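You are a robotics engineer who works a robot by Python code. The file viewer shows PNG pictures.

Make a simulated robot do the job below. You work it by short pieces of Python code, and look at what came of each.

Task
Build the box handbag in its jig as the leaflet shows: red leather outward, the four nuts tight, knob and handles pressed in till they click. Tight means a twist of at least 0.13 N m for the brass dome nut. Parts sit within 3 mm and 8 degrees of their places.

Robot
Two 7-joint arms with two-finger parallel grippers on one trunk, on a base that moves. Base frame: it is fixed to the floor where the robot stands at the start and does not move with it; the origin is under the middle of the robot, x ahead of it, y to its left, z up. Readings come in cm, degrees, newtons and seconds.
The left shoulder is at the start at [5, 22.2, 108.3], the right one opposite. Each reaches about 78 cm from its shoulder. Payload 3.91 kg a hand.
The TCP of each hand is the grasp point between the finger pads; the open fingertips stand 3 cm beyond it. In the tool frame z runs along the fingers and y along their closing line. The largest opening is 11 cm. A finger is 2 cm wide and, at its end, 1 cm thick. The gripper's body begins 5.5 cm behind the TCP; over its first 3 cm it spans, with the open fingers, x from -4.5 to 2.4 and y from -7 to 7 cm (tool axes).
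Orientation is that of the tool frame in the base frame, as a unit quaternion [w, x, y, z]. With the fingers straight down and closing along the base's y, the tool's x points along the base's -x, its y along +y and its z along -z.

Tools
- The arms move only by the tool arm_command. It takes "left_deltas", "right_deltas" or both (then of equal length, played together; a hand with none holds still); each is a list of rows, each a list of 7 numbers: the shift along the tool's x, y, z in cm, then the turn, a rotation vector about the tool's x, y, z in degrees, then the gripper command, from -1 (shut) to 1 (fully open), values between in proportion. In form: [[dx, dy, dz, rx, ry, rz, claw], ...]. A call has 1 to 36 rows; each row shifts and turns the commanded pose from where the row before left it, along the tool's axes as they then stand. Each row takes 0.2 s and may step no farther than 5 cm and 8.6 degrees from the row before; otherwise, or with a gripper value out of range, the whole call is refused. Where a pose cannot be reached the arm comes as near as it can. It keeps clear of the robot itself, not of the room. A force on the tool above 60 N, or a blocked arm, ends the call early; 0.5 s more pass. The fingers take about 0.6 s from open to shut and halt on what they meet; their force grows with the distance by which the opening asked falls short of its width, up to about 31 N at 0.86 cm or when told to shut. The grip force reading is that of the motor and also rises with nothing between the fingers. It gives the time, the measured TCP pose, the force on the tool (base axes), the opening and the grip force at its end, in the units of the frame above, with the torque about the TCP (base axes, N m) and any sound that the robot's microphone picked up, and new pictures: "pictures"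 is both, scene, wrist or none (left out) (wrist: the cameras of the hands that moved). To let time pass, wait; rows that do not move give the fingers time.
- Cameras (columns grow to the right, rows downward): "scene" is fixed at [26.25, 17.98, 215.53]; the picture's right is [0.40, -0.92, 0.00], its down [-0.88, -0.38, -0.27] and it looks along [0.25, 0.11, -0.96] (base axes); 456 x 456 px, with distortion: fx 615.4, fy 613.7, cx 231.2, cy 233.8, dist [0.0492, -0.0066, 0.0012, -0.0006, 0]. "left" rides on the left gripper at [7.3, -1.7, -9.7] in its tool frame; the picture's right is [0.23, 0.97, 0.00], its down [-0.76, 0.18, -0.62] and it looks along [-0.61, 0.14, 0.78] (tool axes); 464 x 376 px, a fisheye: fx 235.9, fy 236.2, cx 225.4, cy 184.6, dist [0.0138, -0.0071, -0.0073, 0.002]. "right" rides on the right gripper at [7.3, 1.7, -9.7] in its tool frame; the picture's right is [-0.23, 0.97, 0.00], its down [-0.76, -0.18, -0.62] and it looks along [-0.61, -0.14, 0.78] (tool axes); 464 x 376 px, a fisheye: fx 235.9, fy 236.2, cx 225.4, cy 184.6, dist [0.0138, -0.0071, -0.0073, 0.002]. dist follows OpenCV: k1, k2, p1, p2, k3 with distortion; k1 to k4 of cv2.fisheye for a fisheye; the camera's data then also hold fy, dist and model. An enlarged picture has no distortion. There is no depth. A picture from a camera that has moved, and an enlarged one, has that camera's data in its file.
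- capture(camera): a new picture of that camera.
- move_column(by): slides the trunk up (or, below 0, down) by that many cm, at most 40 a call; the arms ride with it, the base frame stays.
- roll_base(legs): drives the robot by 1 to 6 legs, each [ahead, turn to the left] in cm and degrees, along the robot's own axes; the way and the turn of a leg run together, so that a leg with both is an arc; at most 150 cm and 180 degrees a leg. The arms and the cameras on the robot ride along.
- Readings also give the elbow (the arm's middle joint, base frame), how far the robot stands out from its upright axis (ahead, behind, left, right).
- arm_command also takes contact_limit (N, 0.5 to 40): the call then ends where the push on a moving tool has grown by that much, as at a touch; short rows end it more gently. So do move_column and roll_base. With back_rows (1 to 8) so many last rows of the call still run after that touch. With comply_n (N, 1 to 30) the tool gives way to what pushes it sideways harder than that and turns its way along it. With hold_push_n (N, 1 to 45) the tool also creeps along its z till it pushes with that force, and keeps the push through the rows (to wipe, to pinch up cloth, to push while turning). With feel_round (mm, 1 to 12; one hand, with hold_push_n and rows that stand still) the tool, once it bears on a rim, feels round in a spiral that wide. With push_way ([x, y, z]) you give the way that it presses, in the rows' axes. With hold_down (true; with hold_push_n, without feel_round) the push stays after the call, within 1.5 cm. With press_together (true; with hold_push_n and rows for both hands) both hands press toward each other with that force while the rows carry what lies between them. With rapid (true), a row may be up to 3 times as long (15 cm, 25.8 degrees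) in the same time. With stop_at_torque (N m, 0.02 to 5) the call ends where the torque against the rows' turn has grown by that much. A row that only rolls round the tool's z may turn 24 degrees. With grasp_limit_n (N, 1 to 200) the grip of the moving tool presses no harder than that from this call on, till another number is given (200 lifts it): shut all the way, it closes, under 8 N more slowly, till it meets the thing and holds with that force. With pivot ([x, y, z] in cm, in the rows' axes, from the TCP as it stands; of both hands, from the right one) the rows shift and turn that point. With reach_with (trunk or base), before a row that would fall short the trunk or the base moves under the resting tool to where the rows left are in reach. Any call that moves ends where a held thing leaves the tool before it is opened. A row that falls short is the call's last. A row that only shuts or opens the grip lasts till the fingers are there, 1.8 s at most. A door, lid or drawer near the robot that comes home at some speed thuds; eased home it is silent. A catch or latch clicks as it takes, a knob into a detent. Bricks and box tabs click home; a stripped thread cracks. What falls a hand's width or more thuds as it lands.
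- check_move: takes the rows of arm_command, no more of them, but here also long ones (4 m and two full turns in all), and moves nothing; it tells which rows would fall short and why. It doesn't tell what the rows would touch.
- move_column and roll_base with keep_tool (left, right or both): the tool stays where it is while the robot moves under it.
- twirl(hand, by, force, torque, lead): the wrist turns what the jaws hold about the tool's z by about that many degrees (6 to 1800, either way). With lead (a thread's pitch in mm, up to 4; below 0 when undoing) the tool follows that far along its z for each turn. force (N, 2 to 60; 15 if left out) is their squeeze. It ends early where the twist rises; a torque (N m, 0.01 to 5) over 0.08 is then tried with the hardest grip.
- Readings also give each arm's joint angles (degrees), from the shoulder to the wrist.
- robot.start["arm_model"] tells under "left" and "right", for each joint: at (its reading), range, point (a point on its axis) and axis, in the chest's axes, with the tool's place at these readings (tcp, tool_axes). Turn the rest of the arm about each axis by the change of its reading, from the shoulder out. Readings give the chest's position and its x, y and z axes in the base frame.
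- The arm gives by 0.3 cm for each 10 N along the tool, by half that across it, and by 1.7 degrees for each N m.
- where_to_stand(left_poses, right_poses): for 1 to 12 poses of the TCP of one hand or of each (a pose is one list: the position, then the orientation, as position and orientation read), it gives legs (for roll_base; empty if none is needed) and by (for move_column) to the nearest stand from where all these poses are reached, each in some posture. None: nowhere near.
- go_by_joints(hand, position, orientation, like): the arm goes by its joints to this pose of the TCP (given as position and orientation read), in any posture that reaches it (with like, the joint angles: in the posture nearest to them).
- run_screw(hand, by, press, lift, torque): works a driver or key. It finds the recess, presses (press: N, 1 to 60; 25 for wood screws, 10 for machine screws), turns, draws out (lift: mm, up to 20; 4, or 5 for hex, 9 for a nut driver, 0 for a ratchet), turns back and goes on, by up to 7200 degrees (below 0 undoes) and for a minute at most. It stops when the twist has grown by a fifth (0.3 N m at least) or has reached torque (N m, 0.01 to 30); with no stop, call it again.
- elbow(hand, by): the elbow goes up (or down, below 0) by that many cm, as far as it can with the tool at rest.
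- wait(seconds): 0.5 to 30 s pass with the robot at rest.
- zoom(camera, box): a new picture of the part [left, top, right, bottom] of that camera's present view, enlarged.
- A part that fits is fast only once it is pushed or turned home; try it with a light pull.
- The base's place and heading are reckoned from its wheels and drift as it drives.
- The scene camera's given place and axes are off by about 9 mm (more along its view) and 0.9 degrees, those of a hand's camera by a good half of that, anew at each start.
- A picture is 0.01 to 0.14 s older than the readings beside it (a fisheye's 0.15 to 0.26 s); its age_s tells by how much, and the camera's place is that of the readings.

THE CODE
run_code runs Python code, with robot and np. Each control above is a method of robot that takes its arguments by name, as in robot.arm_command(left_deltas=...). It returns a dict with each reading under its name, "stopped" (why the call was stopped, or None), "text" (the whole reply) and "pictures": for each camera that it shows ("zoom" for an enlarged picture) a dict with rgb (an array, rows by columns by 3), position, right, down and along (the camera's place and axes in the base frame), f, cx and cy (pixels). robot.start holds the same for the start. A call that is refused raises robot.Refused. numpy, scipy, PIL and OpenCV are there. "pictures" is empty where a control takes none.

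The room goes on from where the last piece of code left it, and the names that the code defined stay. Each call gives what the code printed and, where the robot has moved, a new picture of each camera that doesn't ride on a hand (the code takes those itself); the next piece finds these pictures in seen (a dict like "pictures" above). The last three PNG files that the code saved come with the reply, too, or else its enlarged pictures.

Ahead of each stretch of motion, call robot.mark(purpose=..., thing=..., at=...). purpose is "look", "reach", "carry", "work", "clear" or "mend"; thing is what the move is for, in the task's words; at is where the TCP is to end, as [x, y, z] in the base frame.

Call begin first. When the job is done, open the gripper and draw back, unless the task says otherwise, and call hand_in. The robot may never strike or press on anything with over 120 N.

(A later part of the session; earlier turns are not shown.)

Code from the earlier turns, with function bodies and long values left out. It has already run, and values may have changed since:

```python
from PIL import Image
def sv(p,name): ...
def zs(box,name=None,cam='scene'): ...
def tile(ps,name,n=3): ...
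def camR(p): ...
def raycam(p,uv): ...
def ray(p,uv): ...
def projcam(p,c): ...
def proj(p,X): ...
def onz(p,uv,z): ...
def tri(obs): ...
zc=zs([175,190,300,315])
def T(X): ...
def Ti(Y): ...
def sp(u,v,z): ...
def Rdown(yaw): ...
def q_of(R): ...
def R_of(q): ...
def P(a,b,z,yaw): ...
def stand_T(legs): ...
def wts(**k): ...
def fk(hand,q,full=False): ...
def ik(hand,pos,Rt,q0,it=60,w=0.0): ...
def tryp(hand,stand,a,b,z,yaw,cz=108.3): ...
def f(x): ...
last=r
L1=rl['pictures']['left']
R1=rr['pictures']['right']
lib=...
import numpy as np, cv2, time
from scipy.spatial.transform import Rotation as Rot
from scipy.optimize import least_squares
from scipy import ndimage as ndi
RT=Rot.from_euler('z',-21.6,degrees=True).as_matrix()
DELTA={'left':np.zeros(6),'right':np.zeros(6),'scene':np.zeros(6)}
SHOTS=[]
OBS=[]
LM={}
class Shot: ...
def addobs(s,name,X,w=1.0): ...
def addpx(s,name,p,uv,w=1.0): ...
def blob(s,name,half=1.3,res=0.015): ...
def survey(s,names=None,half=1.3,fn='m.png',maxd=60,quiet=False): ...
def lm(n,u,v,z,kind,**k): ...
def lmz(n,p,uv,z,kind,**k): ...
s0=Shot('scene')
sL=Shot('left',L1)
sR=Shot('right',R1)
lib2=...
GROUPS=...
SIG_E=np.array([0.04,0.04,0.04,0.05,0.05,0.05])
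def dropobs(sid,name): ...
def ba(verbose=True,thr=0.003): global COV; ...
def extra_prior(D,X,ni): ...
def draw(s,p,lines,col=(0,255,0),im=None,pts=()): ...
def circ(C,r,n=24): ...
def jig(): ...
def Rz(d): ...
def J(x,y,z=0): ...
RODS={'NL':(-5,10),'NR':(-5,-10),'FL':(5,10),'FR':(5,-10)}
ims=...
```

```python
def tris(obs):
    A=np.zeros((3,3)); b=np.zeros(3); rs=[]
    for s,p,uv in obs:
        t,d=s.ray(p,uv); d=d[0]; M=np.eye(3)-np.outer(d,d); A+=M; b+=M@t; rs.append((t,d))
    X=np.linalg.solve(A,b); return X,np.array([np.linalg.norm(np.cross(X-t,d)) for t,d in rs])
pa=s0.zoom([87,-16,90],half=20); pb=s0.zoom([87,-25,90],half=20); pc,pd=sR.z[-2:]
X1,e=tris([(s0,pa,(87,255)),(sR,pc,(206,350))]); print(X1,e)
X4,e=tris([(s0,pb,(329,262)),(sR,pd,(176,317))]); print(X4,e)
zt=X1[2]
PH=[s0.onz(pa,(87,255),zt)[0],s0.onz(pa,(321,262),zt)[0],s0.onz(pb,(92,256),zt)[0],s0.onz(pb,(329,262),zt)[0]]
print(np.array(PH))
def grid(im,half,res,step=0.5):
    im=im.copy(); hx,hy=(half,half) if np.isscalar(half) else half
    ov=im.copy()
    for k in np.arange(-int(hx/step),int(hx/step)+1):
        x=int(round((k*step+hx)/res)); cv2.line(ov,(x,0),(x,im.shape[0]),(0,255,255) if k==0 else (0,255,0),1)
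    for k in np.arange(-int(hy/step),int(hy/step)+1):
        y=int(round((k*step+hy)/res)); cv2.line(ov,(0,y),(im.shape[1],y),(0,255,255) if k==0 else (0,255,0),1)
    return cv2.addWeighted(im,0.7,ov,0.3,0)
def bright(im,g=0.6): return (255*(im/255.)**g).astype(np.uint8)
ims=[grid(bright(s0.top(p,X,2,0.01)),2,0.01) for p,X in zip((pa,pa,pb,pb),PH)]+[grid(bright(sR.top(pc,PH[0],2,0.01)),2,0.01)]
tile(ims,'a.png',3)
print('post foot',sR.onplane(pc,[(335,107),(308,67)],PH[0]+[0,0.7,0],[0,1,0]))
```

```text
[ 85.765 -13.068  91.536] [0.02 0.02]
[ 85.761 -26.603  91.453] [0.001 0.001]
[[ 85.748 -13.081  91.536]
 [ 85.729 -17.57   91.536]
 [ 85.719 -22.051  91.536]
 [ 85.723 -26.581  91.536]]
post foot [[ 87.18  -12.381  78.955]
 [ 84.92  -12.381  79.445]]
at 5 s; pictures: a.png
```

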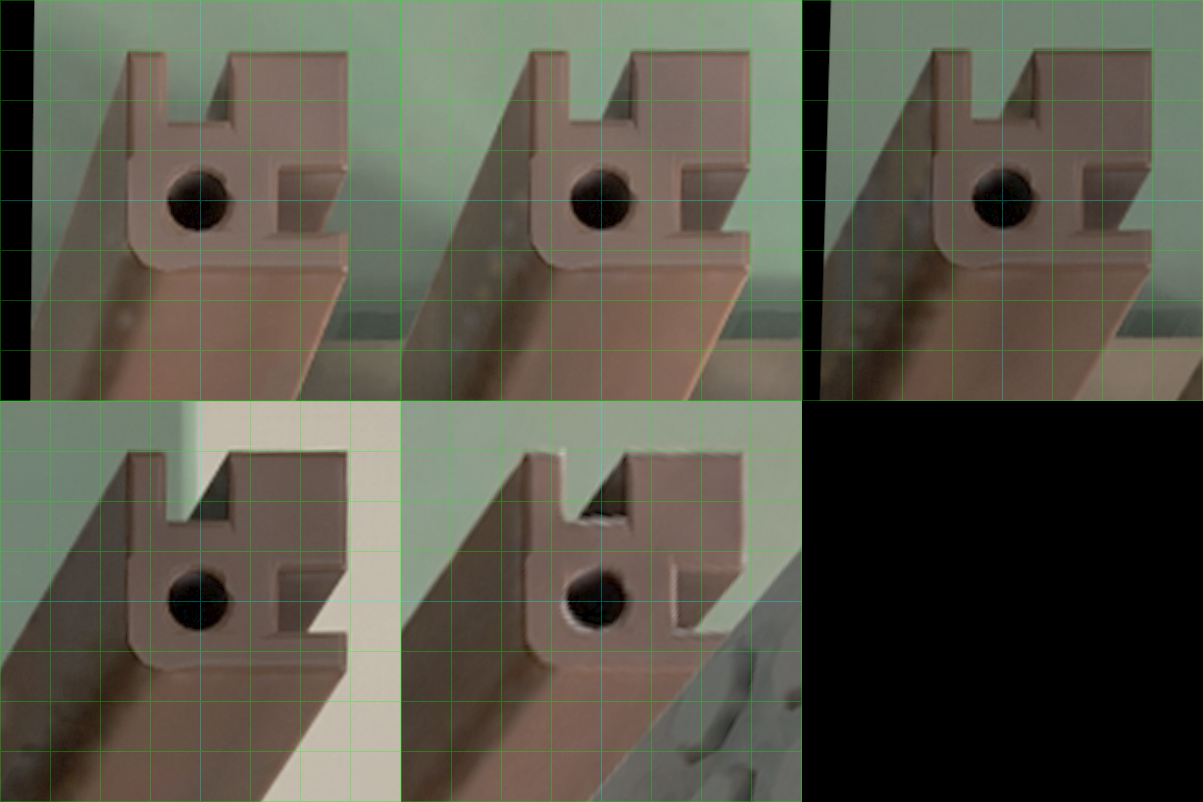

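```python
lib3=r'''
D0=np.diag([-1,1,-1.])
def RY(yaw): return Rz(yaw)@D0
MOUNT={}
for h,sg in (('left',-1),('right',1)):
    az=np.radians(13.14)*sg; tl=np.radians(38.52)
    al=np.array([-np.sin(tl)*np.cos(az),-np.sin(tl)*np.sin(az),np.cos(tl)]); ri=np.array([-np.sin(az),np.cos(az),0]); dn=np.cross(al,ri)
    MOUNT[h]=(np.array([ri,dn,al]).T,np.array([7.3,1.7*sg,-9.7]))
def tool_of(s,e=True):
    Rm,tm=MOUNT[s.cam]; R=s.R0@Rm.T; t=s.t0-R@tm
    if e:
        Re=Rot.from_rotvec(np.radians(s.e[3:])).as_matrix(); return s.t0+s.e[:3]-Re@R@tm,Re@R
    return t,R
def read_pose(h,r=None):
    r=r or last; return RT@np.array(r[h+'_position']),RT@R_of(r[h+'_orientation']).as_matrix()
def fk_pose(h,r=None):
    r=r or last; p,Rf=fk(h,r[h+'_joint angles']); Rc=np.array(r['chest axes']).T
    return RT@(Rc@p+r['chest position']),RT@Rc@Rf
def ang(R,Rref): return np.degrees(Rot.from_matrix(R@Rref.T).as_rotvec())
def claw(w): return float(np.clip(w/5.5-1,-1,1))
def make_path(h,wps,v=3.0,w=7.5,blend=2.5,acc=0.45,n=None):
    # wps: list of (pos,yaw,width[,tilt rotvec]); None keeps the value
    c=CMD[h]; K=[np.r_[c['p'],c['yaw'],c['tilt'],c['w']]]
    for wp in wps:
        k=K[-1].copy()
        if wp[0] is not None: k[:3]=wp[0]
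        if len(wp)>1 and wp[1] is not None: k[3]=wp[1]
        if len(wp)>2 and wp[2] is not None: k[7]=wp[2]
        if len(wp)>3 and wp[3] is not None: k[4:7]=wp[3]
        K.append(k)
    K=np.array(K)
    def cost(d): return np.maximum(np.linalg.norm(d[...,:3],axis=-1)/v,(abs(d[...,3])+np.linalg.norm(d[...,4:7],axis=-1))/w)+1e-6
    pts=[K[0]]
    for i in range(1,len(K)-1):
        d0=K[i]-K[i-1]; d1=K[i+1]-K[i]
        f0=min(0.5,blend/max(1e-6,np.linalg.norm(d0[:3]))); f1=min(0.5,blend/max(1e-6,np.linalg.norm(d1[:3])))
        A=K[i]-f0*d0; B=K[i]+f1*d1
        for t in np.linspace(0,1,15): pts.append((1-t)**2*A+2*t*(1-t)*K[i]+t*t*B)
    pts.append(K[-1]); pts=np.array(pts)
    s=np.r_[0,np.cumsum(cost(np.diff(pts,axis=0)))]; Ltot=s[-1]
    def prof(m): i=np.arange(m); return np.minimum(1,np.minimum((i+1)*acc,(m-i)*acc))
    m=1
    while prof(m).sum()<Ltot: m+=1
    if n: m=max(m,n)
    ss=np.cumsum(prof(m)); ss=ss/ss[-1]*Ltot
    return np.array([np.interp(ss,s,pts[:,j]) for j in range(8)]).T
def Rk(k): return Rot.from_rotvec(np.radians(k[4:7])).as_matrix()@RY(k[3])
def Rcmd(h): c=CMD[h]; return Rk(np.r_[c['p'],c['yaw'],c['tilt']])
def rows_of(h,Q):
    p=CMD[h]['p']; R=Rcmd(h); rows=[]
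    for k in Q:
        R2=Rk(k); rows.append([float(x) for x in np.r_[R.T@(k[:3]-p),np.degrees(Rot.from_matrix(R.T@R2).as_rotvec()),claw(k[7])]]); p=k[:3]; R=R2
    return rows
def setcmd(h,k): CMD[h]=dict(p=np.array(k[:3]),yaw=float(k[3]),tilt=np.array(k[4:7]),w=float(k[7]))
def split_R(R,yaw0):
    zt=R[:,2]; ax=np.cross([0,0,-1],zt); sn=np.linalg.norm(ax); rv=ax/max(sn,1e-12)*np.arcsin(min(1,sn))
    R2=Rot.from_rotvec(-rv).as_matrix()@R@D0; y=np.degrees(np.arctan2(R2[1,0],R2[0,0]))
    return y+360*np.round((yaw0-y)/360),np.degrees(rv)
def resync(h,s=None,rot=True):
    s=s or Shot(h); t,R=tool_of(s,False); y,tl=split_R(R,CMD[h]['yaw'])
    CMD[h]['p']=t
    if rot: CMD[h]['yaw']=y; CMD[h]['tilt']=tl
    return s
def rep(h,r=None):
    r=r or last; p,R=read_pose(h,r); y,tl=split_R(R,CMD[h]['yaw'])
    extra=[l for l in r['text'].split('\n') if not l.startswith(('time','left_','right_','trunk','robot x','stands','chest'))]
    print('%s t=%.1f p'%(h[0].upper(),r['time']),np.round(p,2),'yaw %.1f'%y,'F',np.round(RT@r[h+'_ft_force'],1),'M',np.round(RT@r[h+'_moment'],2),'w',r[h+'_grip_width'],'gf',r[h+'_grip_force'],'q',np.round(r[h+'_joint angles']).astype(int),extra)
def run(Qs,check=True,**kw):
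    global last
    n=max(len(Q) for Q in Qs.values())
    Qs={h:np.r_[Q,np.repeat(Q[-1:],n-len(Q),0)] for h,Q in Qs.items()}
    nch=(n+35)//36; m=(n+nch-1)//nch
    for i in range(0,n,m):
        args={h+'_deltas':rows_of(h,Q[i:i+m]) for h,Q in Qs.items()}
        if check:
            c=robot.check_move(**args)
            if 'short' in c['text'] and 'no row' not in c['text'].lower(): print('CHECK:',c['text']); raise RuntimeError('would fall short')
        last=robot.arm_command(**args,**kw)
        for h,Q in Qs.items(): setcmd(h,Q[min(n,i+m)-1])
        if last['stopped']: break
    for h in Qs: rep(h)
    return last
def mv(h,wps,v=3.0,w=7.5,blend=2.5,n=None,hold=0,check=True,**kw):
    Q=make_path(h,wps,v,w,blend,n=n)
    if hold: Q=np.r_[Q,np.repeat(Q[-1:],hold,0)]
    return run({h:Q},check,**kw)
def mark(purpose,thing,at): robot.mark(purpose=purpose,thing=thing,at=[round(float(x),1) for x in RT.T@np.array(at,float)])
def shot(h):
    s=Shot(h); t,R=tool_of(s,False); s.cmd=dict(CMD[h])
    print('shot',s.id,'cam-derived tool - cmd',t-CMD[h]['p'],ang(R,Rcmd(h)),'reading - cam',read_pose(h)[0]-t)
    return s
'''
exec(lib3)
CMD={}
for h,s in (('left',sL),('right',sR)):
    t,R=tool_of(s,False); y,tl=split_R(R,0); CMD[h]=dict(p=t,yaw=y,tilt=tl,w=11.0); print(h,CMD[h],read_pose(h)[0],fk_pose(h)[0])
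for i,X in enumerate(PH):
    n='ph%d'%(i+1); LM[n]=dict(X=X.copy(),kind='hole',r=0.3)
GROUPS['p']=['ph1','ph2','ph3','ph4']
survey(s0,GROUPS['p'],half=0.7,fn=None); survey(sR,['ph1'],half=0.7,fn=None)
QR=make_path('right',[((78,-5,102.5),-45,8,(0,0,0))]); QL=make_path('left',[((61,41,108.5),0,11,(0,0,0))],n=len(QR))
print(len(QR),robot.check_move(right_deltas=rows_of('right',QR),left_deltas=rows_of('left',QL)))
```

```text
left {'p': array([ 58.892,  34.8  , 108.464]), 'yaw': np.float64(0.022847007612609226), 'tilt': array([ 0.092, -0.011,  0.   ]), 'w': 11.0} [ 58.727  34.752 108.58 ] [ 58.804  34.669 108.46 ]
right {'p': array([ 69.499,   3.885, 105.147]), 'yaw': np.float64(-0.00014560839764549762), 'tilt': array([0.062, 0.007, 0.   ]), 'w': 11.0} [ 69.379   4.012 105.24 ] [ 69.381   3.897 105.11 ]
0 ph1 [-0.015  0.009]; 0 ph2 [-0.007 -0.007]; 0 ph3 [ 0.004 -0.02 ]; 0 ph4 [-0.     0.013]; 
2 ph1 [0.016 0.029]; 
8 {'stopped': None, 'text': 'every row is in reach', 'every row is in reach': '', 'pictures': {}}
at 5 s; pictures: scene
```

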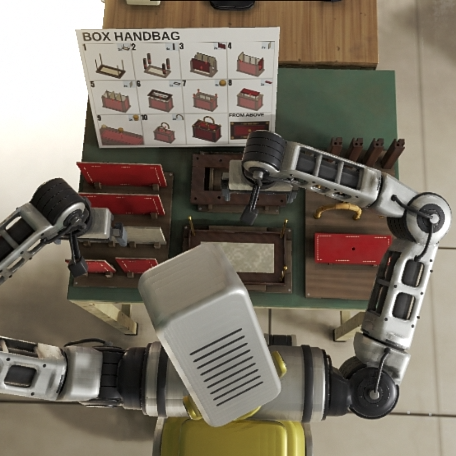

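```python
lib3=lib3.replace("if 'short' in c['text'] and 'no row' not in c['text'].lower():","if 'every row is in reach' not in c['text']:")
exec(lib3)
ft={}
for h,s in (('left',sL),('right',sR)):
    t,R=tool_of(s)
    ft[h]=[(s,s.zoom(t+R@np.array([0,sg*5.5,2.0]),reuse=False)) for sg in (1,-1)]
mark('reach','corner post',(78,-5,102.5))
run({'right':QR,'left':QL})
s3=shot('right'); s4=shot('left')
survey(s3,half=1.0,fn='a.png'); survey(s4,half=1.0,fn=None); ba();
print(s3.e,s4.e)
ims=[]
for h in ft:
    for (s,p),sg in zip(ft[h],(1,-1)):
        t,R=tool_of(s); ln=np.array([[1,5.5*sg,0],[1,5.5*sg,3],[-1,5.5*sg,3],[-1,5.5*sg,0]])@R.T+t
        ims.append(draw(s,p,[ln]))
tile(ims,'b.png',2)
```

```text
R t=7.2 p [ 77.9   -4.92 102.48] yaw -45.1 F [-0.4 -0.  -0.1] M [-0.03 -0.01  0.02] w 7.96 gf 0.0 q [107  28 -90  82 -76 100 -79] ["left joints allow a turn about the tool's z of: [30.0, -340.0]", "right joints allow a turn about the tool's z of: [270.0, -90.0]"]
L t=7.2 p [ 60.87  40.98 108.43] yaw -0.0 F [ 0.4  0.3 -0.1] M [0.02 0.03 0.  ] w 11.0 gf 0.0 q [  -1  118   25  115  -55   97 -146] ["left joints allow a turn about the tool's z of: [30.0, -340.0]", "right joints allow a turn about the tool's z of: [270.0, -90.0]"]
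shot 3 cam-derived tool - cmd [ 0.134 -0.103 -0.005] [-0.126 -0.02  -0.131] reading - cam [-0.235  0.181 -0.015]
shot 4 cam-derived tool - cmd [-0.108 -0.13   0.015] [ 0.036 -0.028 -0.088] reading - cam [-0.021  0.11  -0.085]
3 jNR [0.329 0.235]; 3 jFR [0.312 0.22 ]; 3 fNR [0.315 0.196]; 3 lFR [0.332 0.227]; 3 hN2 [0.311 0.174]; 3 hNR [0.285 0.199]; 3 hF1 [0.3   0.133]; 3 hF2 [0.299 0.168]; 3 hFR None; 3 tNL [0.33  0.226]; 3 tNR [0.317 0.307]; 3 tFL [0.301 0.17 ]; 3 lidh [0.321 0.24 ]; 3 ph1 [0.291 0.243]; 3 ph2 [0.296 0.239]; 3 ph3 [0.305 0.207]; 3 ph4 None; 
4 jNL [-0.181 -0.189]; 4 jNR [-0.212 -0.277]; 4 jFL None; 4 fNL [-0.154 -0.193]; 4 fNR [-0.185 -0.296]; 4 lFL [-0.173 -0.224]; 4 lFR [-0.162 -0.297]; 4 lNR [-0.207 -0.292]; 4 lNL [-0.189 -0.208]; 4 hNL [-0.123 -0.2  ]; 4 hN1 [-0.118 -0.225]; 4 hN2 [-0.134 -0.301]; 4 hNR [-0.149 -0.319]; 4 hFL None; 4 hF1 None; 4 rNL [-0.172 -0.137]; 4 rNR [-0.18  -0.183]; 4 rFR None; 
left [-0.256  0.285  0.593 -0.252  0.411  0.088] sd [0.232 0.187 0.192 0.135 0.142 0.15 ]
right [-0.359  0.136 -0.213  0.02   0.487 -0.191] sd [0.116 0.154 0.174 0.109 0.137 0.158]
scene [-0.334 -0.039 -0.898 -0.465 -0.229 -0.166] sd [0.501 0.492 0.56  0.201 0.202 0.171]
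median mrad 0.15184255879614988 bad []
[-0.015 -0.008  0.022 -0.001  0.013  0.028] [ 0.049  0.033 -0.028  0.058 -0.035  0.043]
at 7 s; pictures: scene, a.png, b.png
```

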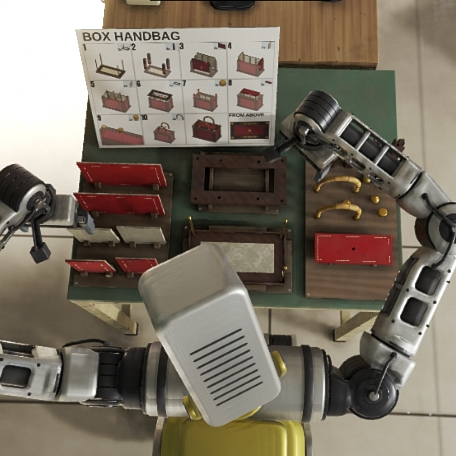

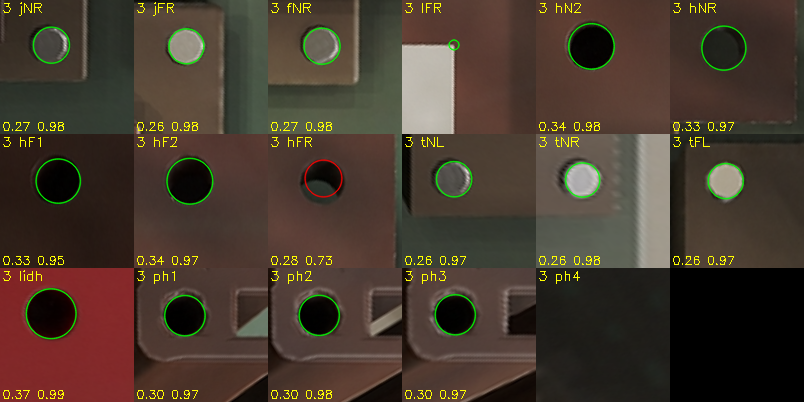

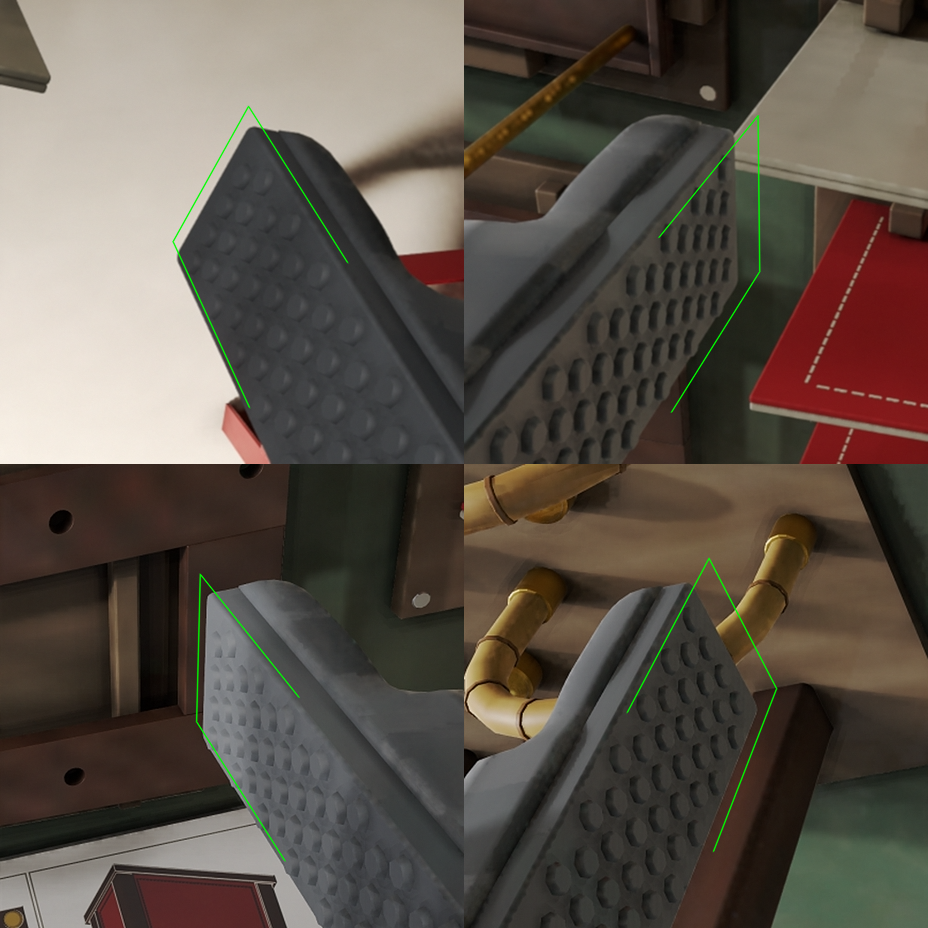

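```python
lib4=r'''
EPO={'left':0,'right':0}
SG=dict(cam=np.array([.1,.1,.1,.1,.1,.1]),read=np.array([.1,.1,.1,.12,.12,.12]),chain=np.array([.04,.04,.04,.06,.06,.06]))
def cmd_pose(c): return c['p'],Rk(np.r_[c['p'],c['yaw'],c['tilt']])
def ba(verbose=True,free=None,freeLM=True,freeD=True):
    sh=sorted(set(o[0] for o in OBS)) if free is None else list(free); obs=[o for o in OBS if o[0] in sh]
    names=sorted(set(o[1] for o in obs)); cams=['left','right','scene']
    ni={n:i for i,n in enumerate(names)}; si={n:i for i,n in enumerate(sh)}; ns=len(sh)
    xa=np.r_[np.concatenate([DELTA[c] for c in cams]),np.concatenate([SHOTS[i].e for i in sh]),np.concatenate([LM[n]['X'] for n in names]) if names else []]
    fr=np.r_[np.full(18,freeD),np.ones(6*ns,bool),np.full(3*len(names),freeLM)].astype(bool)
    X0=np.array([LM[n]['X'] for n in names]).reshape(-1,3); oS=np.array([si[o[0]] for o in obs],int); oN=np.array([ni[o[1]] for o in obs],int); oD=np.array([o[2] for o in obs]).reshape(-1,3)
    oW=np.array([o[3]/(0.00015 if SHOTS[o[0]].cam=='scene' else 0.0005) for o in obs])
    e1=np.cross(oD,[0,1,0]); e1/=np.linalg.norm(e1,axis=1)[:,None]; e2=np.cross(oD,e1)
    SS=[SHOTS[i] for i in sh]
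    R0=np.array([s.R0 for s in SS]); t0=np.array([s.t0 for s in SS]); ci=np.array([cams.index(s.cam) for s in SS]); hand=ci<2
    sE=np.array([SG['cam']*(0.001 if s.cam=='scene' else 1) for s in SS])
    Rm=np.array([MOUNT.get(s.cam,MOUNT['left'])[0] for s in SS]); tm=np.array([MOUNT.get(s.cam,MOUNT['left'])[1] for s in SS])
    rd=[read_pose(s.cam if s.cam!='scene' else 'left',s.reading) for s in SS]; rp=np.array([a for a,b in rd]); rR=np.array([b for a,b in rd])
    ch=[]
    for s in SS:
        if s.cam=='scene' or not hasattr(s,'cmd'): continue
        pr=[o for o in SHOTS[:s.id] if o.cam==s.cam and hasattr(o,'cmd') and o.epo==s.epo and getattr(o,'good',False)]
        if pr:
            o=pr[-1]; (pa,Ra),(pb,Rb)=cmd_pose(o.cmd),cmd_pose(s.cmd); ch.append((si[s.id],si.get(o.id),tool_of(o),Ra.T@(pb-pa),Ra.T@Rb))
    sD=np.array([[.3,.3,.3,.3,.3,.3]]*2+[[1,1,1.5,.7,.7,.7]])
    G=[[ni[n] for n in g if n in ni] for g in GROUPS.values()]; G=[g for g in G if len(g)>1]
    rv=lambda M: np.degrees(Rot.from_matrix(M).as_rotvec())
    def parts(xf):
        x=xa.copy(); x[fr]=xf
        D=x[:18].reshape(3,6); E=x[18:18+6*ns].reshape(-1,6); X=x[18+6*ns:].reshape(-1,3)
        Rn=Rot.from_rotvec(np.radians(E[:,3:])).as_matrix()@R0
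        R=Rn@Rot.from_rotvec(np.radians(D[ci,3:])).as_matrix(); t=t0+np.einsum('nij,nj->ni',R0,D[ci,:3])+E[:,:3]
        c=np.einsum('nji,nj->ni',R[oS],X[oN]-t[oS]); c/=np.linalg.norm(c,axis=1)[:,None]
        Rt=Rn@Rm.transpose(0,2,1); tt=t0+E[:,:3]-np.einsum('nij,nj->ni',Rt,tm)
        rr=np.c_[tt-rp,rv(Rt@rR.transpose(0,2,1))][hand]
        cr=[]
        for i,j,(pa,Ra),dp,dR in ch:
            if j is not None: pa,Ra=tt[j],Rt[j]
            cr.append(np.r_[tt[i]-pa-Ra@dp,rv(Rt[i]@(Ra@dR).T)])
        return D,E,X,np.c_[(c*e1).sum(1),(c*e2).sum(1)],rr,np.array(cr).reshape(-1,6)
    def rob(r): return np.sign(r)*np.sqrt(6*np.log1p(r*r/6))
    def f(xf):
        D,E,X,r,rr,cr=parts(xf); r=r*oW[:,None]; n=np.linalg.norm(r,axis=1)+1e-9; r=r*(np.sqrt(4*np.log1p(n*n/4))/n)[:,None]
        return np.r_[r.ravel(),(D/sD).ravel(),(E/sE).ravel(),((X-X0)/5).ravel(),np.concatenate([(X[g,2]-X[g,2].mean())/0.01 for g in G]+[[]]),(rr/SG['read']).ravel(),rob(cr/SG['chain']).ravel(),extra_prior(D,X,ni)]
    sol=least_squares(f,xa[fr],method='lm',x_scale=1.0); D,E,X,r,rr,cr=parts(sol.x)
    for i,c in enumerate(cams): DELTA[c]=D[i].copy()
    for i,k in enumerate(sh): SHOTS[k].e=E[i].copy(); SHOTS[k].good=True
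    for i,n in enumerate(names): LM[n]['X']=X[i].copy()
    sd=np.zeros(len(xa)); sd[fr]=np.sqrt(np.diag(np.linalg.inv(sol.jac.T@sol.jac)))
    n=np.linalg.norm(r,axis=1); bad=[(o[0],o[1],round(1000*float(v),1)) for o,v,w in zip(obs,n,oW) if v*w>4]
    if verbose:
        if freeD:
            for i,c in enumerate(cams[:2]): print(c,DELTA[c],'sd',sd[6*i:6*i+6])
        print('n',len(n),'median mrad %.2f'%(1000*np.median(n) if len(n) else 0),'bad',bad)
        if verbose==2: print('E',E[hand],'read',rr,'chain',cr,sep='\n')
        if free is not None: print('e',E,'sd',sd[18:18+6*ns],'chain',cr)
    return bad
def shot(h):
    s=Shot(h); s.cmd=dict(CMD[h]); s.epo=EPO[h]; return s
def where(s):
    t,R=tool_of(s); y,tl=split_R(R,s.cmd['yaw']); print('shot',s.id,'tool at',t,'yaw %.2f'%y,'tilt',tl[:2],'| minus cmd',t-s.cmd['p'],'%.2f'%(y-s.cmd['yaw']),(tl-s.cmd['tilt'])[:2]); return t,y,tl
def adopt(s):
    # take the located pose as the meaning of the present commanded pose
    h=s.cam; t,R=tool_of(s); pa,Ra=cmd_pose(s.cmd); pb,Rb=cmd_pose(CMD[h]); p=t+R@Ra.T@(pb-pa); Rn=R@Ra.T@Rb
    y,tl=split_R(Rn,CMD[h]['yaw']); CMD[h].update(p=p,yaw=y,tilt=tl)
    EPO[h]+=1; y,tl=split_R(R,s.cmd['yaw']); s.cmd0=s.cmd; s.nxt=(dict(p=t,yaw=y,tilt=tl,w=s.cmd['w']),EPO[h])
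'''
lib4=lib4.replace("pr=[o for o in SHOTS[:s.id] if o.cam==s.cam and hasattr(o,'cmd') and o.epo==s.epo and getattr(o,'good',False)]",
"pr=[o for o in SHOTS[:s.id] if o.cam==s.cam and hasattr(o,'cmd') and (o.epo==s.epo or getattr(o,'nxt',(0,-1))[1]==s.epo) and (getattr(o,'good',False) or o.id in si)]")
lib4=lib4.replace("cmd_pose(o.cmd),cmd_pose(s.cmd); ch","cmd_pose(o.cmd if o.epo==s.epo else o.nxt[0]),cmd_pose(s.cmd); ch")
exec(lib4)
for s in (sL,sR):
    t,R=tool_of(s,False); y,tl=split_R(R,0); s.cmd=dict(p=t,yaw=y,tilt=tl,w=11); s.epo=0
s3.epo=0; s4.epo=0
ba(2); where(s3); where(s4); adopt(s3); adopt(s4)
G1=LM['ph1']['X']+[0.4,-0.4,0]; print(G1,jig())
mark('reach','corner post',G1+[0,0,5])
mv('right',[(G1+[0,0,5],-90,5,(0,0,0))])
s5=shot('right'); survey(s5,half=0.9,fn='a.png'); ba(2); where(s5); print(LM['ph1']['X'])
Image.fromarray(cv2.resize(s5.p['rgb'],None,fx=2,fy=2)).save('b.png')
```

```text
left [-0.087  0.396  0.652 -0.256  0.5    0.141] sd [0.21  0.182 0.19  0.115 0.131 0.142]
right [-0.166  0.142 -0.172 -0.     0.563 -0.183] sd [0.095 0.146 0.171 0.085 0.125 0.148]
n 84 median mrad 0.12 bad []
E
[[-0.091 -0.037  0.036 -0.082  0.021 -0.036]
 [-0.044  0.046  0.001 -0.033  0.004 -0.037]
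 [-0.171  0.099  0.055  0.056  0.05   0.042]
 [ 0.041  0.082 -0.03  -0.038  0.019  0.044]]
read
[[ 0.072 -0.008 -0.085  0.122 -0.012  0.024]
 [ 0.074 -0.091 -0.092  0.029  0.011 -0.   ]
 [ 0.061 -0.069  0.061  0.026 -0.034  0.053]
 [ 0.058 -0.029  0.051  0.111 -0.031 -0.006]]
chain
[[ 0.011 -0.02   0.035 -0.037  0.026 -0.052]
 [ 0.018  0.008 -0.04   0.08  -0.03  -0.008]]
shot 3 tool at [ 77.959  -4.991 102.541] yaw -45.09 tilt [-0.069  0.029] | minus cmd [-0.041  0.009  0.041] -0.09 [-0.069  0.029]
shot 4 tool at [ 60.928  40.951 108.481] yaw -0.04 tilt [-0.002 -0.009] | minus cmd [-0.072 -0.049 -0.019] -0.04 [-0.002 -0.009]
[ 86.6   -13.393  91.506] (array([62.606,  7.83 , 79.996]), np.float64(0.12102898804720877))
R t=9.5 p [ 86.52 -13.4   96.39] yaw -90.0 F [ 0.8 -0.4 -0.5] M [ 0.03 -0.02  0.  ] w 4.98 gf 0.1 q [100  27 -95  59 -82  95 -58] ["right joints allow a turn about the tool's z of: [230.0, -110.0]"]
5 jNR [-0.098 -0.255]; 5 jFR [-0.049 -0.15 ]; 5 fNR None; 5 lFR [-0.092 -0.187]; 5 lNR None; 5 hNR None; 5 tNL [-0.062 -0.279]; 5 tNR [ 0.166 -0.22 ]; 5 tFL [-0.052 -0.002]; 5 lidh [ 0.082 -0.169]; 5 ph1 [ 0.083 -0.017]; 5 ph2 [0.111 0.023]; 5 ph3 [0.136 0.067]; 5 ph4 None; 
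left [-0.331  0.34   0.617 -0.232  0.49   0.194] sd [0.176 0.18  0.189 0.108 0.122 0.13 ]
right [-0.345  0.121 -0.196  0.037  0.534 -0.024] sd [0.069 0.144 0.168 0.059 0.107 0.125]
n 94 median mrad 0.14 bad []
E
[[-0.09  -0.037  0.036 -0.07   0.019 -0.035]
 [-0.039  0.074 -0.021 -0.018  0.047  0.067]
 [-0.166  0.086  0.019  0.024  0.121  0.148]
 [ 0.04   0.067 -0.031 -0.048  0.023  0.04 ]
 [-0.142 -0.056  0.098 -0.02  -0.091 -0.253]]
read
[[ 0.073 -0.005 -0.085  0.134 -0.014  0.025]
 [ 0.075 -0.048 -0.119  0.044  0.054  0.103]
 [ 0.066 -0.081  0.024 -0.006  0.038  0.159]
 [ 0.056 -0.046  0.05   0.101 -0.027 -0.011]
 [ 0.129  0.045  0.026 -0.054  0.037 -0.154]]
chain
[[ 0.001 -0.091  0.035 -0.084  0.054 -0.049]
 [ 0.015 -0.012 -0.043  0.058 -0.024 -0.013]
 [ 0.038  0.034 -0.047 -0.021 -0.034 -0.257]]
shot 5 tool at [ 86.651 -13.358  96.416] yaw -90.15 tilt [-0.054  0.037] | minus cmd [ 0.051  0.035 -0.09 ] -0.15 [-0.054  0.037]
[ 85.963 -13.004  91.556]
at 10 s; pictures: scene, a.png, b.png
```

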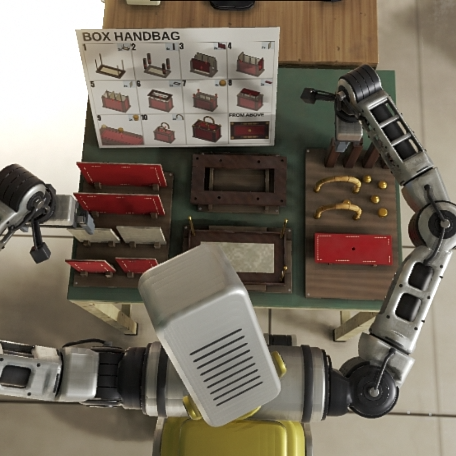

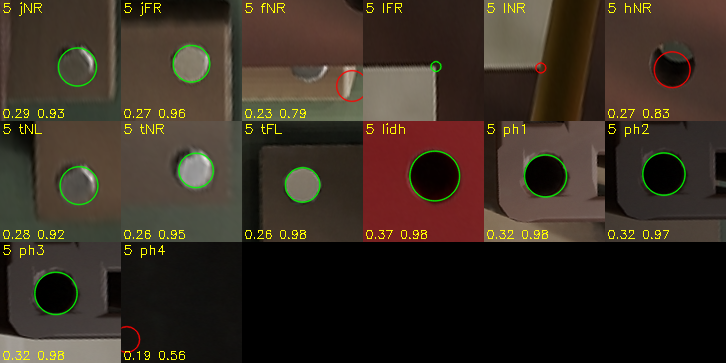

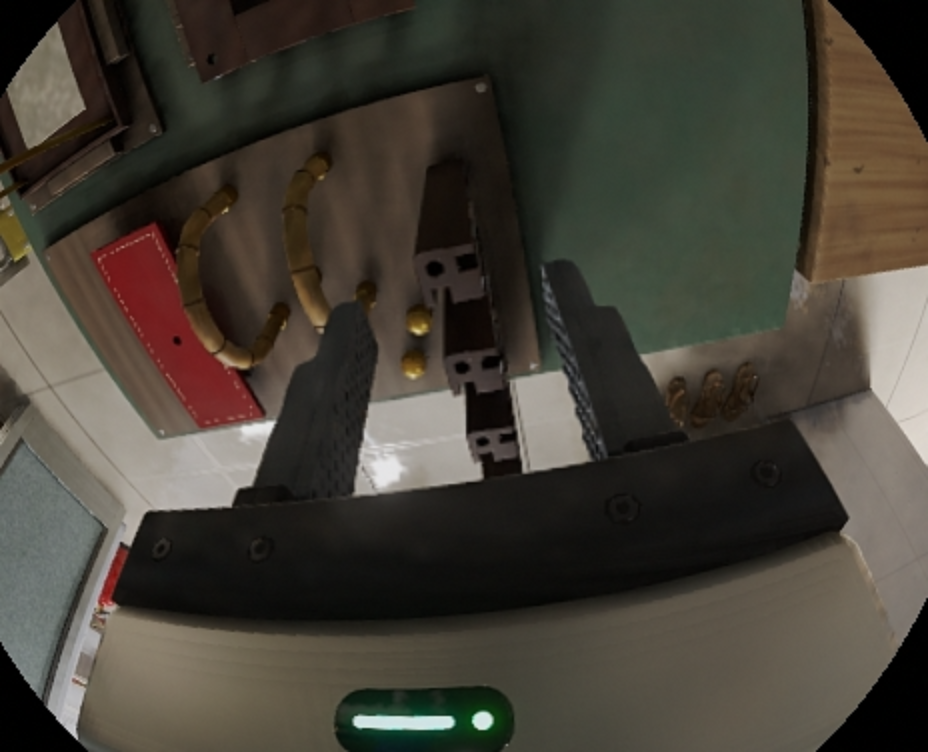

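```python
adopt(s5)
def grip(h,w=0,n=1,**kw):
    global last
    last=robot.arm_command(**{h+'_deltas':[[0,0,0,0,0,0,claw(w)]]*n},**kw); CMD[h]['w']=w; rep(h); return last
yawP=np.degrees(np.arctan2(-(LM['ph1']['X']-LM['ph4']['X'])[0],(LM['ph1']['X']-LM['ph4']['X'])[1])); print(yawP)
G1=LM['ph1']['X']+[0.4,-0.4,-1.3]
mark('reach','corner post',G1)
mv('right',[(G1+[0,0,3.5],-90+yawP,4.5,(0,0,0)),(G1,None,4.0)],v=2.2)
grip('right',0)
s6=shot('right'); survey(s6,['jNR','jFR','tNL','tNR','tFL','lidh','ph2','lFR'],half=0.7,fn=None); ba(free=[s6.id],freeLM=False,freeD=False); where(s6)
POST=np.array([[-.7,.7],[1.5,.7],[1.5,.33],[.8,.33],[.8,-.33],[1.5,-.33],[1.5,-1.5],[.33,-1.5],[.33,-.8],[-.33,-.8],[-.33,-1.5],[-.7,-1.5],[-.7,.7]])
def post_lines(H,R=np.eye(3),Lh=12.5):
    top=np.c_[POST,np.zeros(len(POST))]; bot=top-[0,0,Lh]
    ls=[top,bot[:3],circ([0,0,0],0.31)]+[np.array([top[i],bot[i]]) for i in (0,1,11)]
    return [l@R.T+H for l in ls]
H=LM['ph1']['X']
ims=[]
for X in (H,H+[0.4,0.7,-12.5]):
    p=s6.zoom(X,reuse=False); ims.append(draw(s6,p,post_lines(H),im=bright(p['rgb'])))
ims.append(s6.p['rgb'])
tile(ims,'a.png',3)
```

```text
0.0989420485259723
R t=10.9 p [ 86.29 -13.33  90.18] yaw -89.4 F [-0.5 -0.1  0.4] M [-0.01 -0.02 -0.01] w 3.99 gf 0.1 q [ 95  29 -98  63 -84  87 -57] ["right joints allow a turn about the tool's z of: [230.0, -110.0]"]
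R t=11.8 p [ 86.35 -13.33  90.17] yaw -89.4 F [ 1.9 -0.   0.5] M [ 0.01 -0.17 -0.05] w 2.14 gf 31.1 q [ 95  29 -98  63 -84  87 -57] ["right joints allow a turn about the tool's z of: [230.0, -110.0]"]
6 jFR [ 0.19  -0.169]; 6 tNR [ 0.237 -0.099]; 6 tFL [ 0.12  -0.159]; 6 lidh None; 6 ph2 None; 6 lFR [ 0.214 -0.189]; 
n 4 median mrad 0.19 bad []
e [[-0.085  0.126  0.04   0.088  0.097 -0.021]] sd [0.019 0.017 0.019 0.038 0.042 0.027] chain [[-0.108  0.055  0.034  0.006  0.055  0.441]]
shot 6 tool at [ 86.255 -13.349  90.291] yaw -89.46 tilt [0.006 0.055] | minus cmd [-0.108  0.055  0.034] 0.44 [0.006 0.055]
at 12 s; pictures: scene, a.png
```

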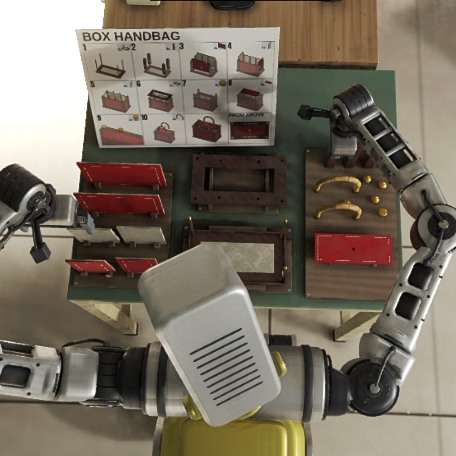

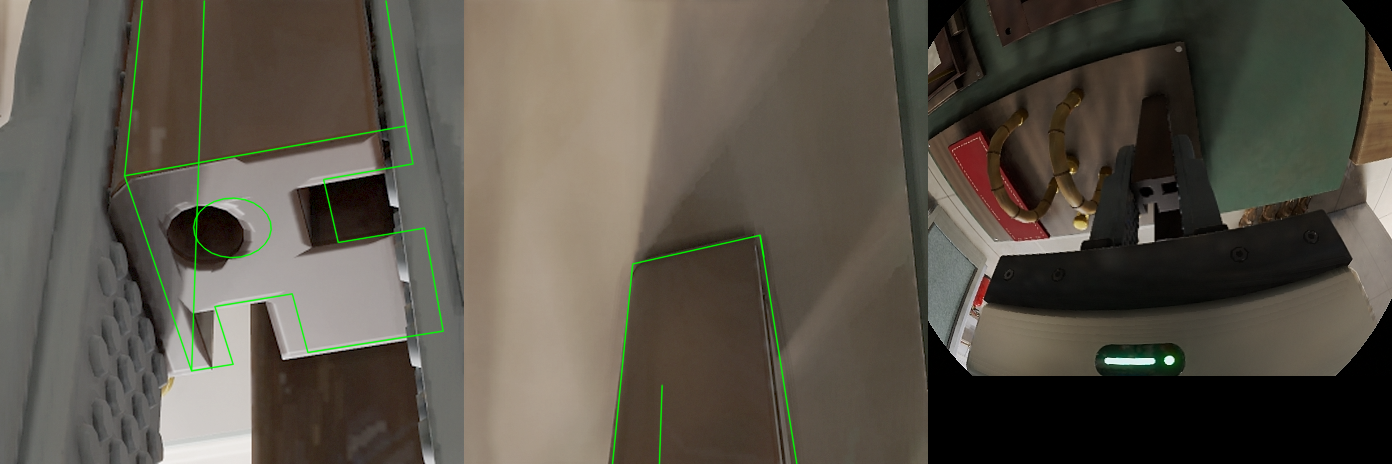

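```python
SG['chain']=np.array([.08,.08,.08,.2,.2,.35])
ztop=tool_of(s6)[0][2]-LM['ph1']['X'][2]; print('top in tool z',ztop)
LM['ph1']['gone']=True
def rodtip(k): return J(*RODS[k],14.0)
def tcp_for(Xw,off,yaw): return np.array(Xw)-RY(yaw)@np.array(off)
yj=jig()[1]
tg=tcp_for(rodtip('NL')+[0,0,1.0],(0.4,-0.4,12.5+ztop),-90+yj); print(tg)
p0=CMD['right']['p'].copy()
mark('carry','corner post',tg)
mv('right',[(p0+[0,0,5],),(p0+[-7,7,16.5],),(tg,-90+yj)],v=3.2,blend=5)
s7=shot('right'); survey(s7,half=0.8,fn='a.png'); s8=shot('left'); survey(s8,half=0.8,fn=None); ba(); where(s7)
tile([cv2.resize(s7.p['rgb'],None,fx=2,fy=2),cv2.resize(s8.p['rgb'],None,fx=2,fy=2)],'b.png',1)
```

```text
top in tool z -1.265677908263541
[ 57.888  17.332 106.425]
R t=15.8 p [ 57.52  17.09 106.49] yaw -89.4 F [ 0.3  0.8 -0.5] M [-0.02 -0.03  0.02] w 2.13 gf 31.2 q [120  -3 -84  93 -60  93   8] ["right joints allow a turn about the tool's z of: [200.0, -180.0]"]
7 jNL [-0.098  0.12 ]; 7 jNR None; 7 jFL [-0.11  0.08]; 7 jFR [-0.147  0.094]; 7 fNL [-0.113  0.089]; 7 fNR [-0.14   0.086]; 7 lFL [-0.108  0.087]; 7 lFR [-0.14   0.111]; 7 lNR None; 7 lNL [-0.093  0.098]; 7 hNL [-0.104  0.093]; 7 hN1 [-0.11   0.087]; 7 hN2 [-0.135  0.092]; 7 hNR [-0.15   0.099]; 7 hFL [-0.108  0.076]; 7 hF1 [-0.089  0.064]; 7 hF2 [-0.096  0.048]; 7 hFR [-0.126  0.042]; 7 tNL None; 7 tFL [-0.131  0.014]; 7 rNR [-0.087  0.102]; 7 rFR [-0.103  0.08 ]; 7 lidh None; 7 ph2 None; 7 ph3 None; 
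8 jNL [-0.052 -0.072]; 8 jNR [-0.067 -0.094]; 8 jFL None; 8 fNL [-0.031 -0.108]; 8 fNR [-0.063 -0.125]; 8 lFL [-0.032 -0.093]; 8 lFR [-0.047 -0.111]; 8 lNR None; 8 lNL [-0.045 -0.086]; 8 hNL [-0.01  -0.099]; 8 hN1 [-0.013 -0.102]; 8 hN2 [-0.027 -0.129]; 8 hNR [-0.033 -0.136]; 8 hFL None; 8 hF1 None; 8 rNL [-0.038 -0.05 ]; 8 rNR [-0.048 -0.07 ]; 8 rFR None; 
left [ 0.029  0.397  0.622 -0.209  0.487  0.231] sd [0.095 0.155 0.173 0.089 0.084 0.092]
right [-0.23   0.058 -0.238 -0.     0.486  0.012] sd [0.055 0.137 0.166 0.053 0.066 0.081]
n 130 median mrad 0.13 bad []
shot 7 tool at [ 57.62   16.999 106.479] yaw -89.51 tilt [-0.087  0.152] | minus cmd [-0.267 -0.332  0.054] 0.42 [-0.087  0.152]
at 16 s; pictures: scene, a.png, b.png
```

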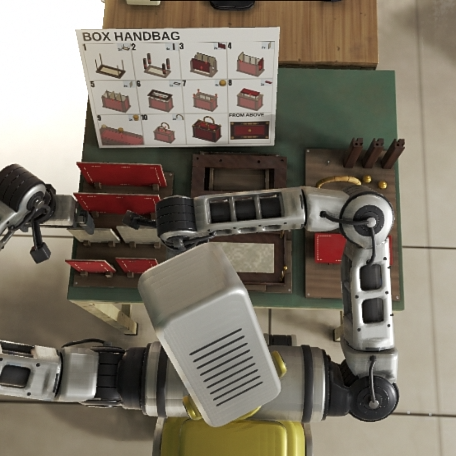

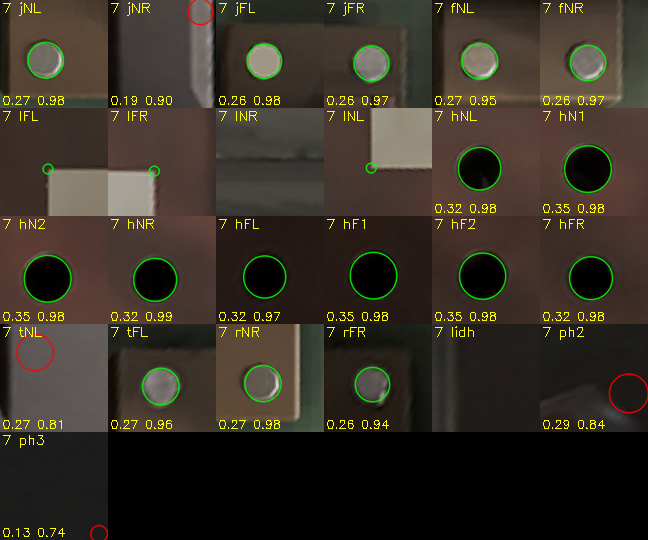

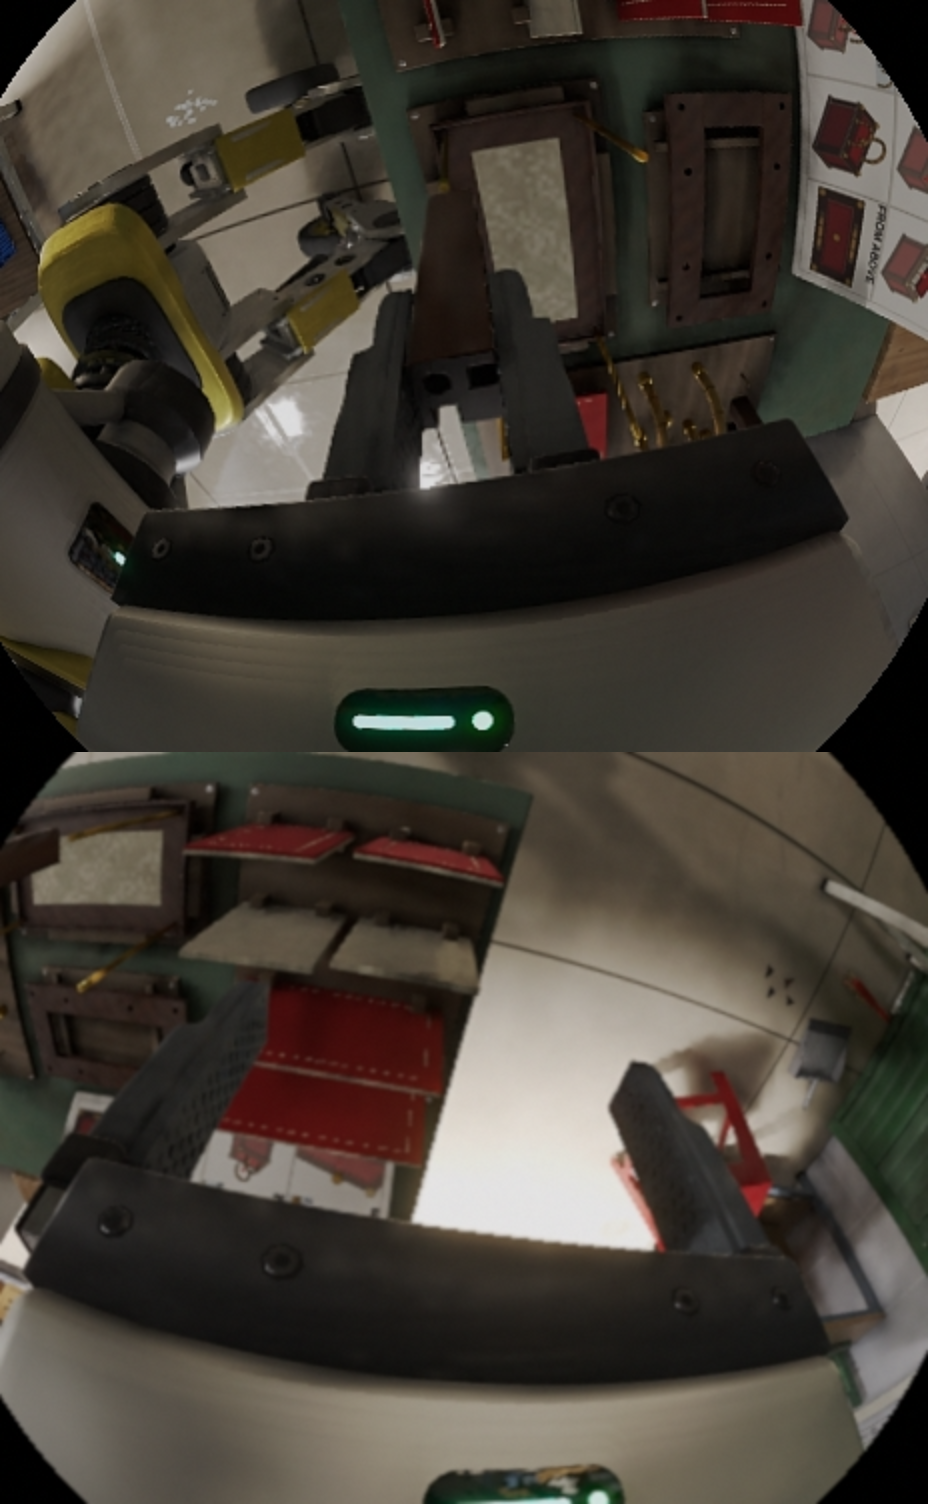

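```python
lib5=r'''
def edge_meas(s,p,segs,rng=8,step=10,minc=2.0):
    # segs: list of (A,B) world points. returns list of (seg index, t, measured px, normal px, strength)
    if 'g' not in p: p['g']=cv2.GaussianBlur(np.sqrt(p['rgb'].astype(np.float32))*16,(0,0),1.0)
    out=[]; n=p['rgb'].shape[0]
    for i,(A,B) in enumerate(segs):
        A=np.array(A,float);B=np.array(B,float)
        ts=np.linspace(0.04,0.96,200); X=A+ts[:,None]*(B-A); c=s.cc(X); uv=s.px(X,p)
        ok=(c[:,2]>0.5)&(uv>rng+4).all(1)&(uv<n-rng-5).all(1)
        if ok.sum()<2: continue
        ts=ts[ok]; uv=uv[ok]; ar=np.r_[0,np.cumsum(np.linalg.norm(np.diff(uv,axis=0),axis=1))]
        if ar[-1]<4: continue
        d=(uv[-1]-uv[0]); d/=np.linalg.norm(d); nr=np.array([-d[1],d[0]])
        for t in np.interp(np.linspace(0,ar[-1],max(2,int(ar[-1]/step))),ar,ts):
            u=s.px(A+t*(B-A),p)[0]; o=np.arange(-rng-1,rng+1.01,0.5)
            P_=u+o[None,:,None]*nr+np.arange(-2,3)[:,None,None]*d
            v=cv2.remap(p['g'],P_[...,0].astype(np.float32),P_[...,1].astype(np.float32),cv2.INTER_LINEAR).mean(0)
            g=np.linalg.norm(v[2:]-v[:-2],axis=1); oo=o[1:-1]; k=np.argmax(g*np.exp(-0.5*(oo/(rng*0.9))**2))
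            while 0<k<len(g)-1 and max(g[k-1],g[k+1])>g[k]: k=k-1 if g[k-1]>g[k+1] else k+1
            if 0<k<len(g)-1 and g[k]>minc:
                dd=0.5*(g[k-1]-g[k+1])/(g[k-1]-2*g[k]+g[k+1]-1e-9); out.append((i,t,u+nr*(oo[k]+0.5*dd),nr,g[k]))
    return out
def efit(model,x0,sig,views,rngs=(14,7,4,3),minc=2.0,quiet=False):
    # model(x,view index)-> list of segments ; views: list of (shot,pic)
    x0=np.array(x0,float); x=x0.copy(); sig=np.array(sig,float)
    for rng in rngs:
        M=[edge_meas(s,p,model(x,k),rng,minc=minc) for k,(s,p) in enumerate(views)]
        def f(x):
            r=[]
            for k,(s,p) in enumerate(views):
                if not M[k]: continue
                sg=np.array(model(x,k),float); I=np.array([m[0] for m in M[k]]); t=np.array([m[1] for m in M[k]])
                uv=s.px(sg[I,0]+t[:,None]*(sg[I,1]-sg[I,0]),p)
                e=((uv-np.array([m[2] for m in M[k]]))*np.array([m[3] for m in M[k]])).sum(1)/max(1.0,rng/4)
                r.append(np.sign(e)*np.sqrt(np.log1p(e*e))*0.6)
            return np.concatenate(r+[(x-x0)/sig])
        sol=least_squares(f,x,x_scale=sig); x=sol.x
    sd=np.sqrt(np.diag(np.linalg.inv(sol.jac.T@sol.jac)))
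    ims=[]
    for k,(s,p) in enumerate(views):
        im=draw(s,p,[np.array(sg) for sg in model(x,k)],im=bright(p['rgb']),col=(0,200,0))
        for m in M[k]: cv2.circle(im,tuple(np.round(m[2]).astype(int).tolist()),1,(255,255,0),-1)
        ims.append(im)
    if not quiet: print('fit',x,'sd',sd,'n',[len(m) for m in M])
    return x,ims
def poly(P,closed=False):
    P=np.array(P,float); return [(P[i],P[i+1]) for i in range(len(P)-1)]
def xf(segs,R,t): return [(R@np.array(a,float)+t,R@np.array(b,float)+t) for a,b in segs]
def rvm(v): return Rot.from_rotvec(np.radians(v)).as_matrix()
'''
exec(lib5)
t7,R7=tool_of(s7)
# post frame: origin at top hole centre, axes as on the tray; in the tool frame it is RY(-90)^T
RPT=RY(-90).T
def post_pose(s,x):
    t,R=tool_of(s); return t+R@x[:3], R@rvm(x[3:6])@RPT
def post_segs(Lh=12.5):
    top=[((-.3,.7,0),(1.5,.7,0)),((-.7,.3,0),(-.7,-1.5,0)),((.33,-1.5,0),(1.3,-1.5,0)),((-.33,-.8,0),(.33,-.8,0)),((.8,.33,0),(.8,-.33,0))]+poly(circ([0,0,0],0.315,10))
    low=[((-.3,.7,-Lh),(1.5,.7,-Lh)),((1.5,.7,-Lh),(1.5,.7,-6)),((-.62,.53,-Lh),(-.62,.53,-6))]
    return top,low
x=np.array([0.4,-0.4,ztop,0,0,0])
H,Rp=post_pose(s7,x)
v=[(s7,s7.zoom(H+[0.4,-0.4,0],reuse=False)),(s7,s7.zoom(H+[0.3,0.7,-12],reuse=False)),(s8,s8.zoom(H+[0.3,0.7,-13],half=30,reuse=False))]
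ims=[]
for s,p in v: ims.append(draw(s,p,post_lines(H,Rp)+[circ(rodtip('NL'),0.2),circ(rodtip('NL')-[0,0,1],0.25)],im=bright(p['rgb'])))
tile(ims+[bright(p['rgb']) for s,p in v],'a.png',3)
print(H,rodtip('NL'))
```

```text
[ 57.22   17.398 107.745] [57.473 17.866 93.923]
at 16 s; pictures: a.png
```

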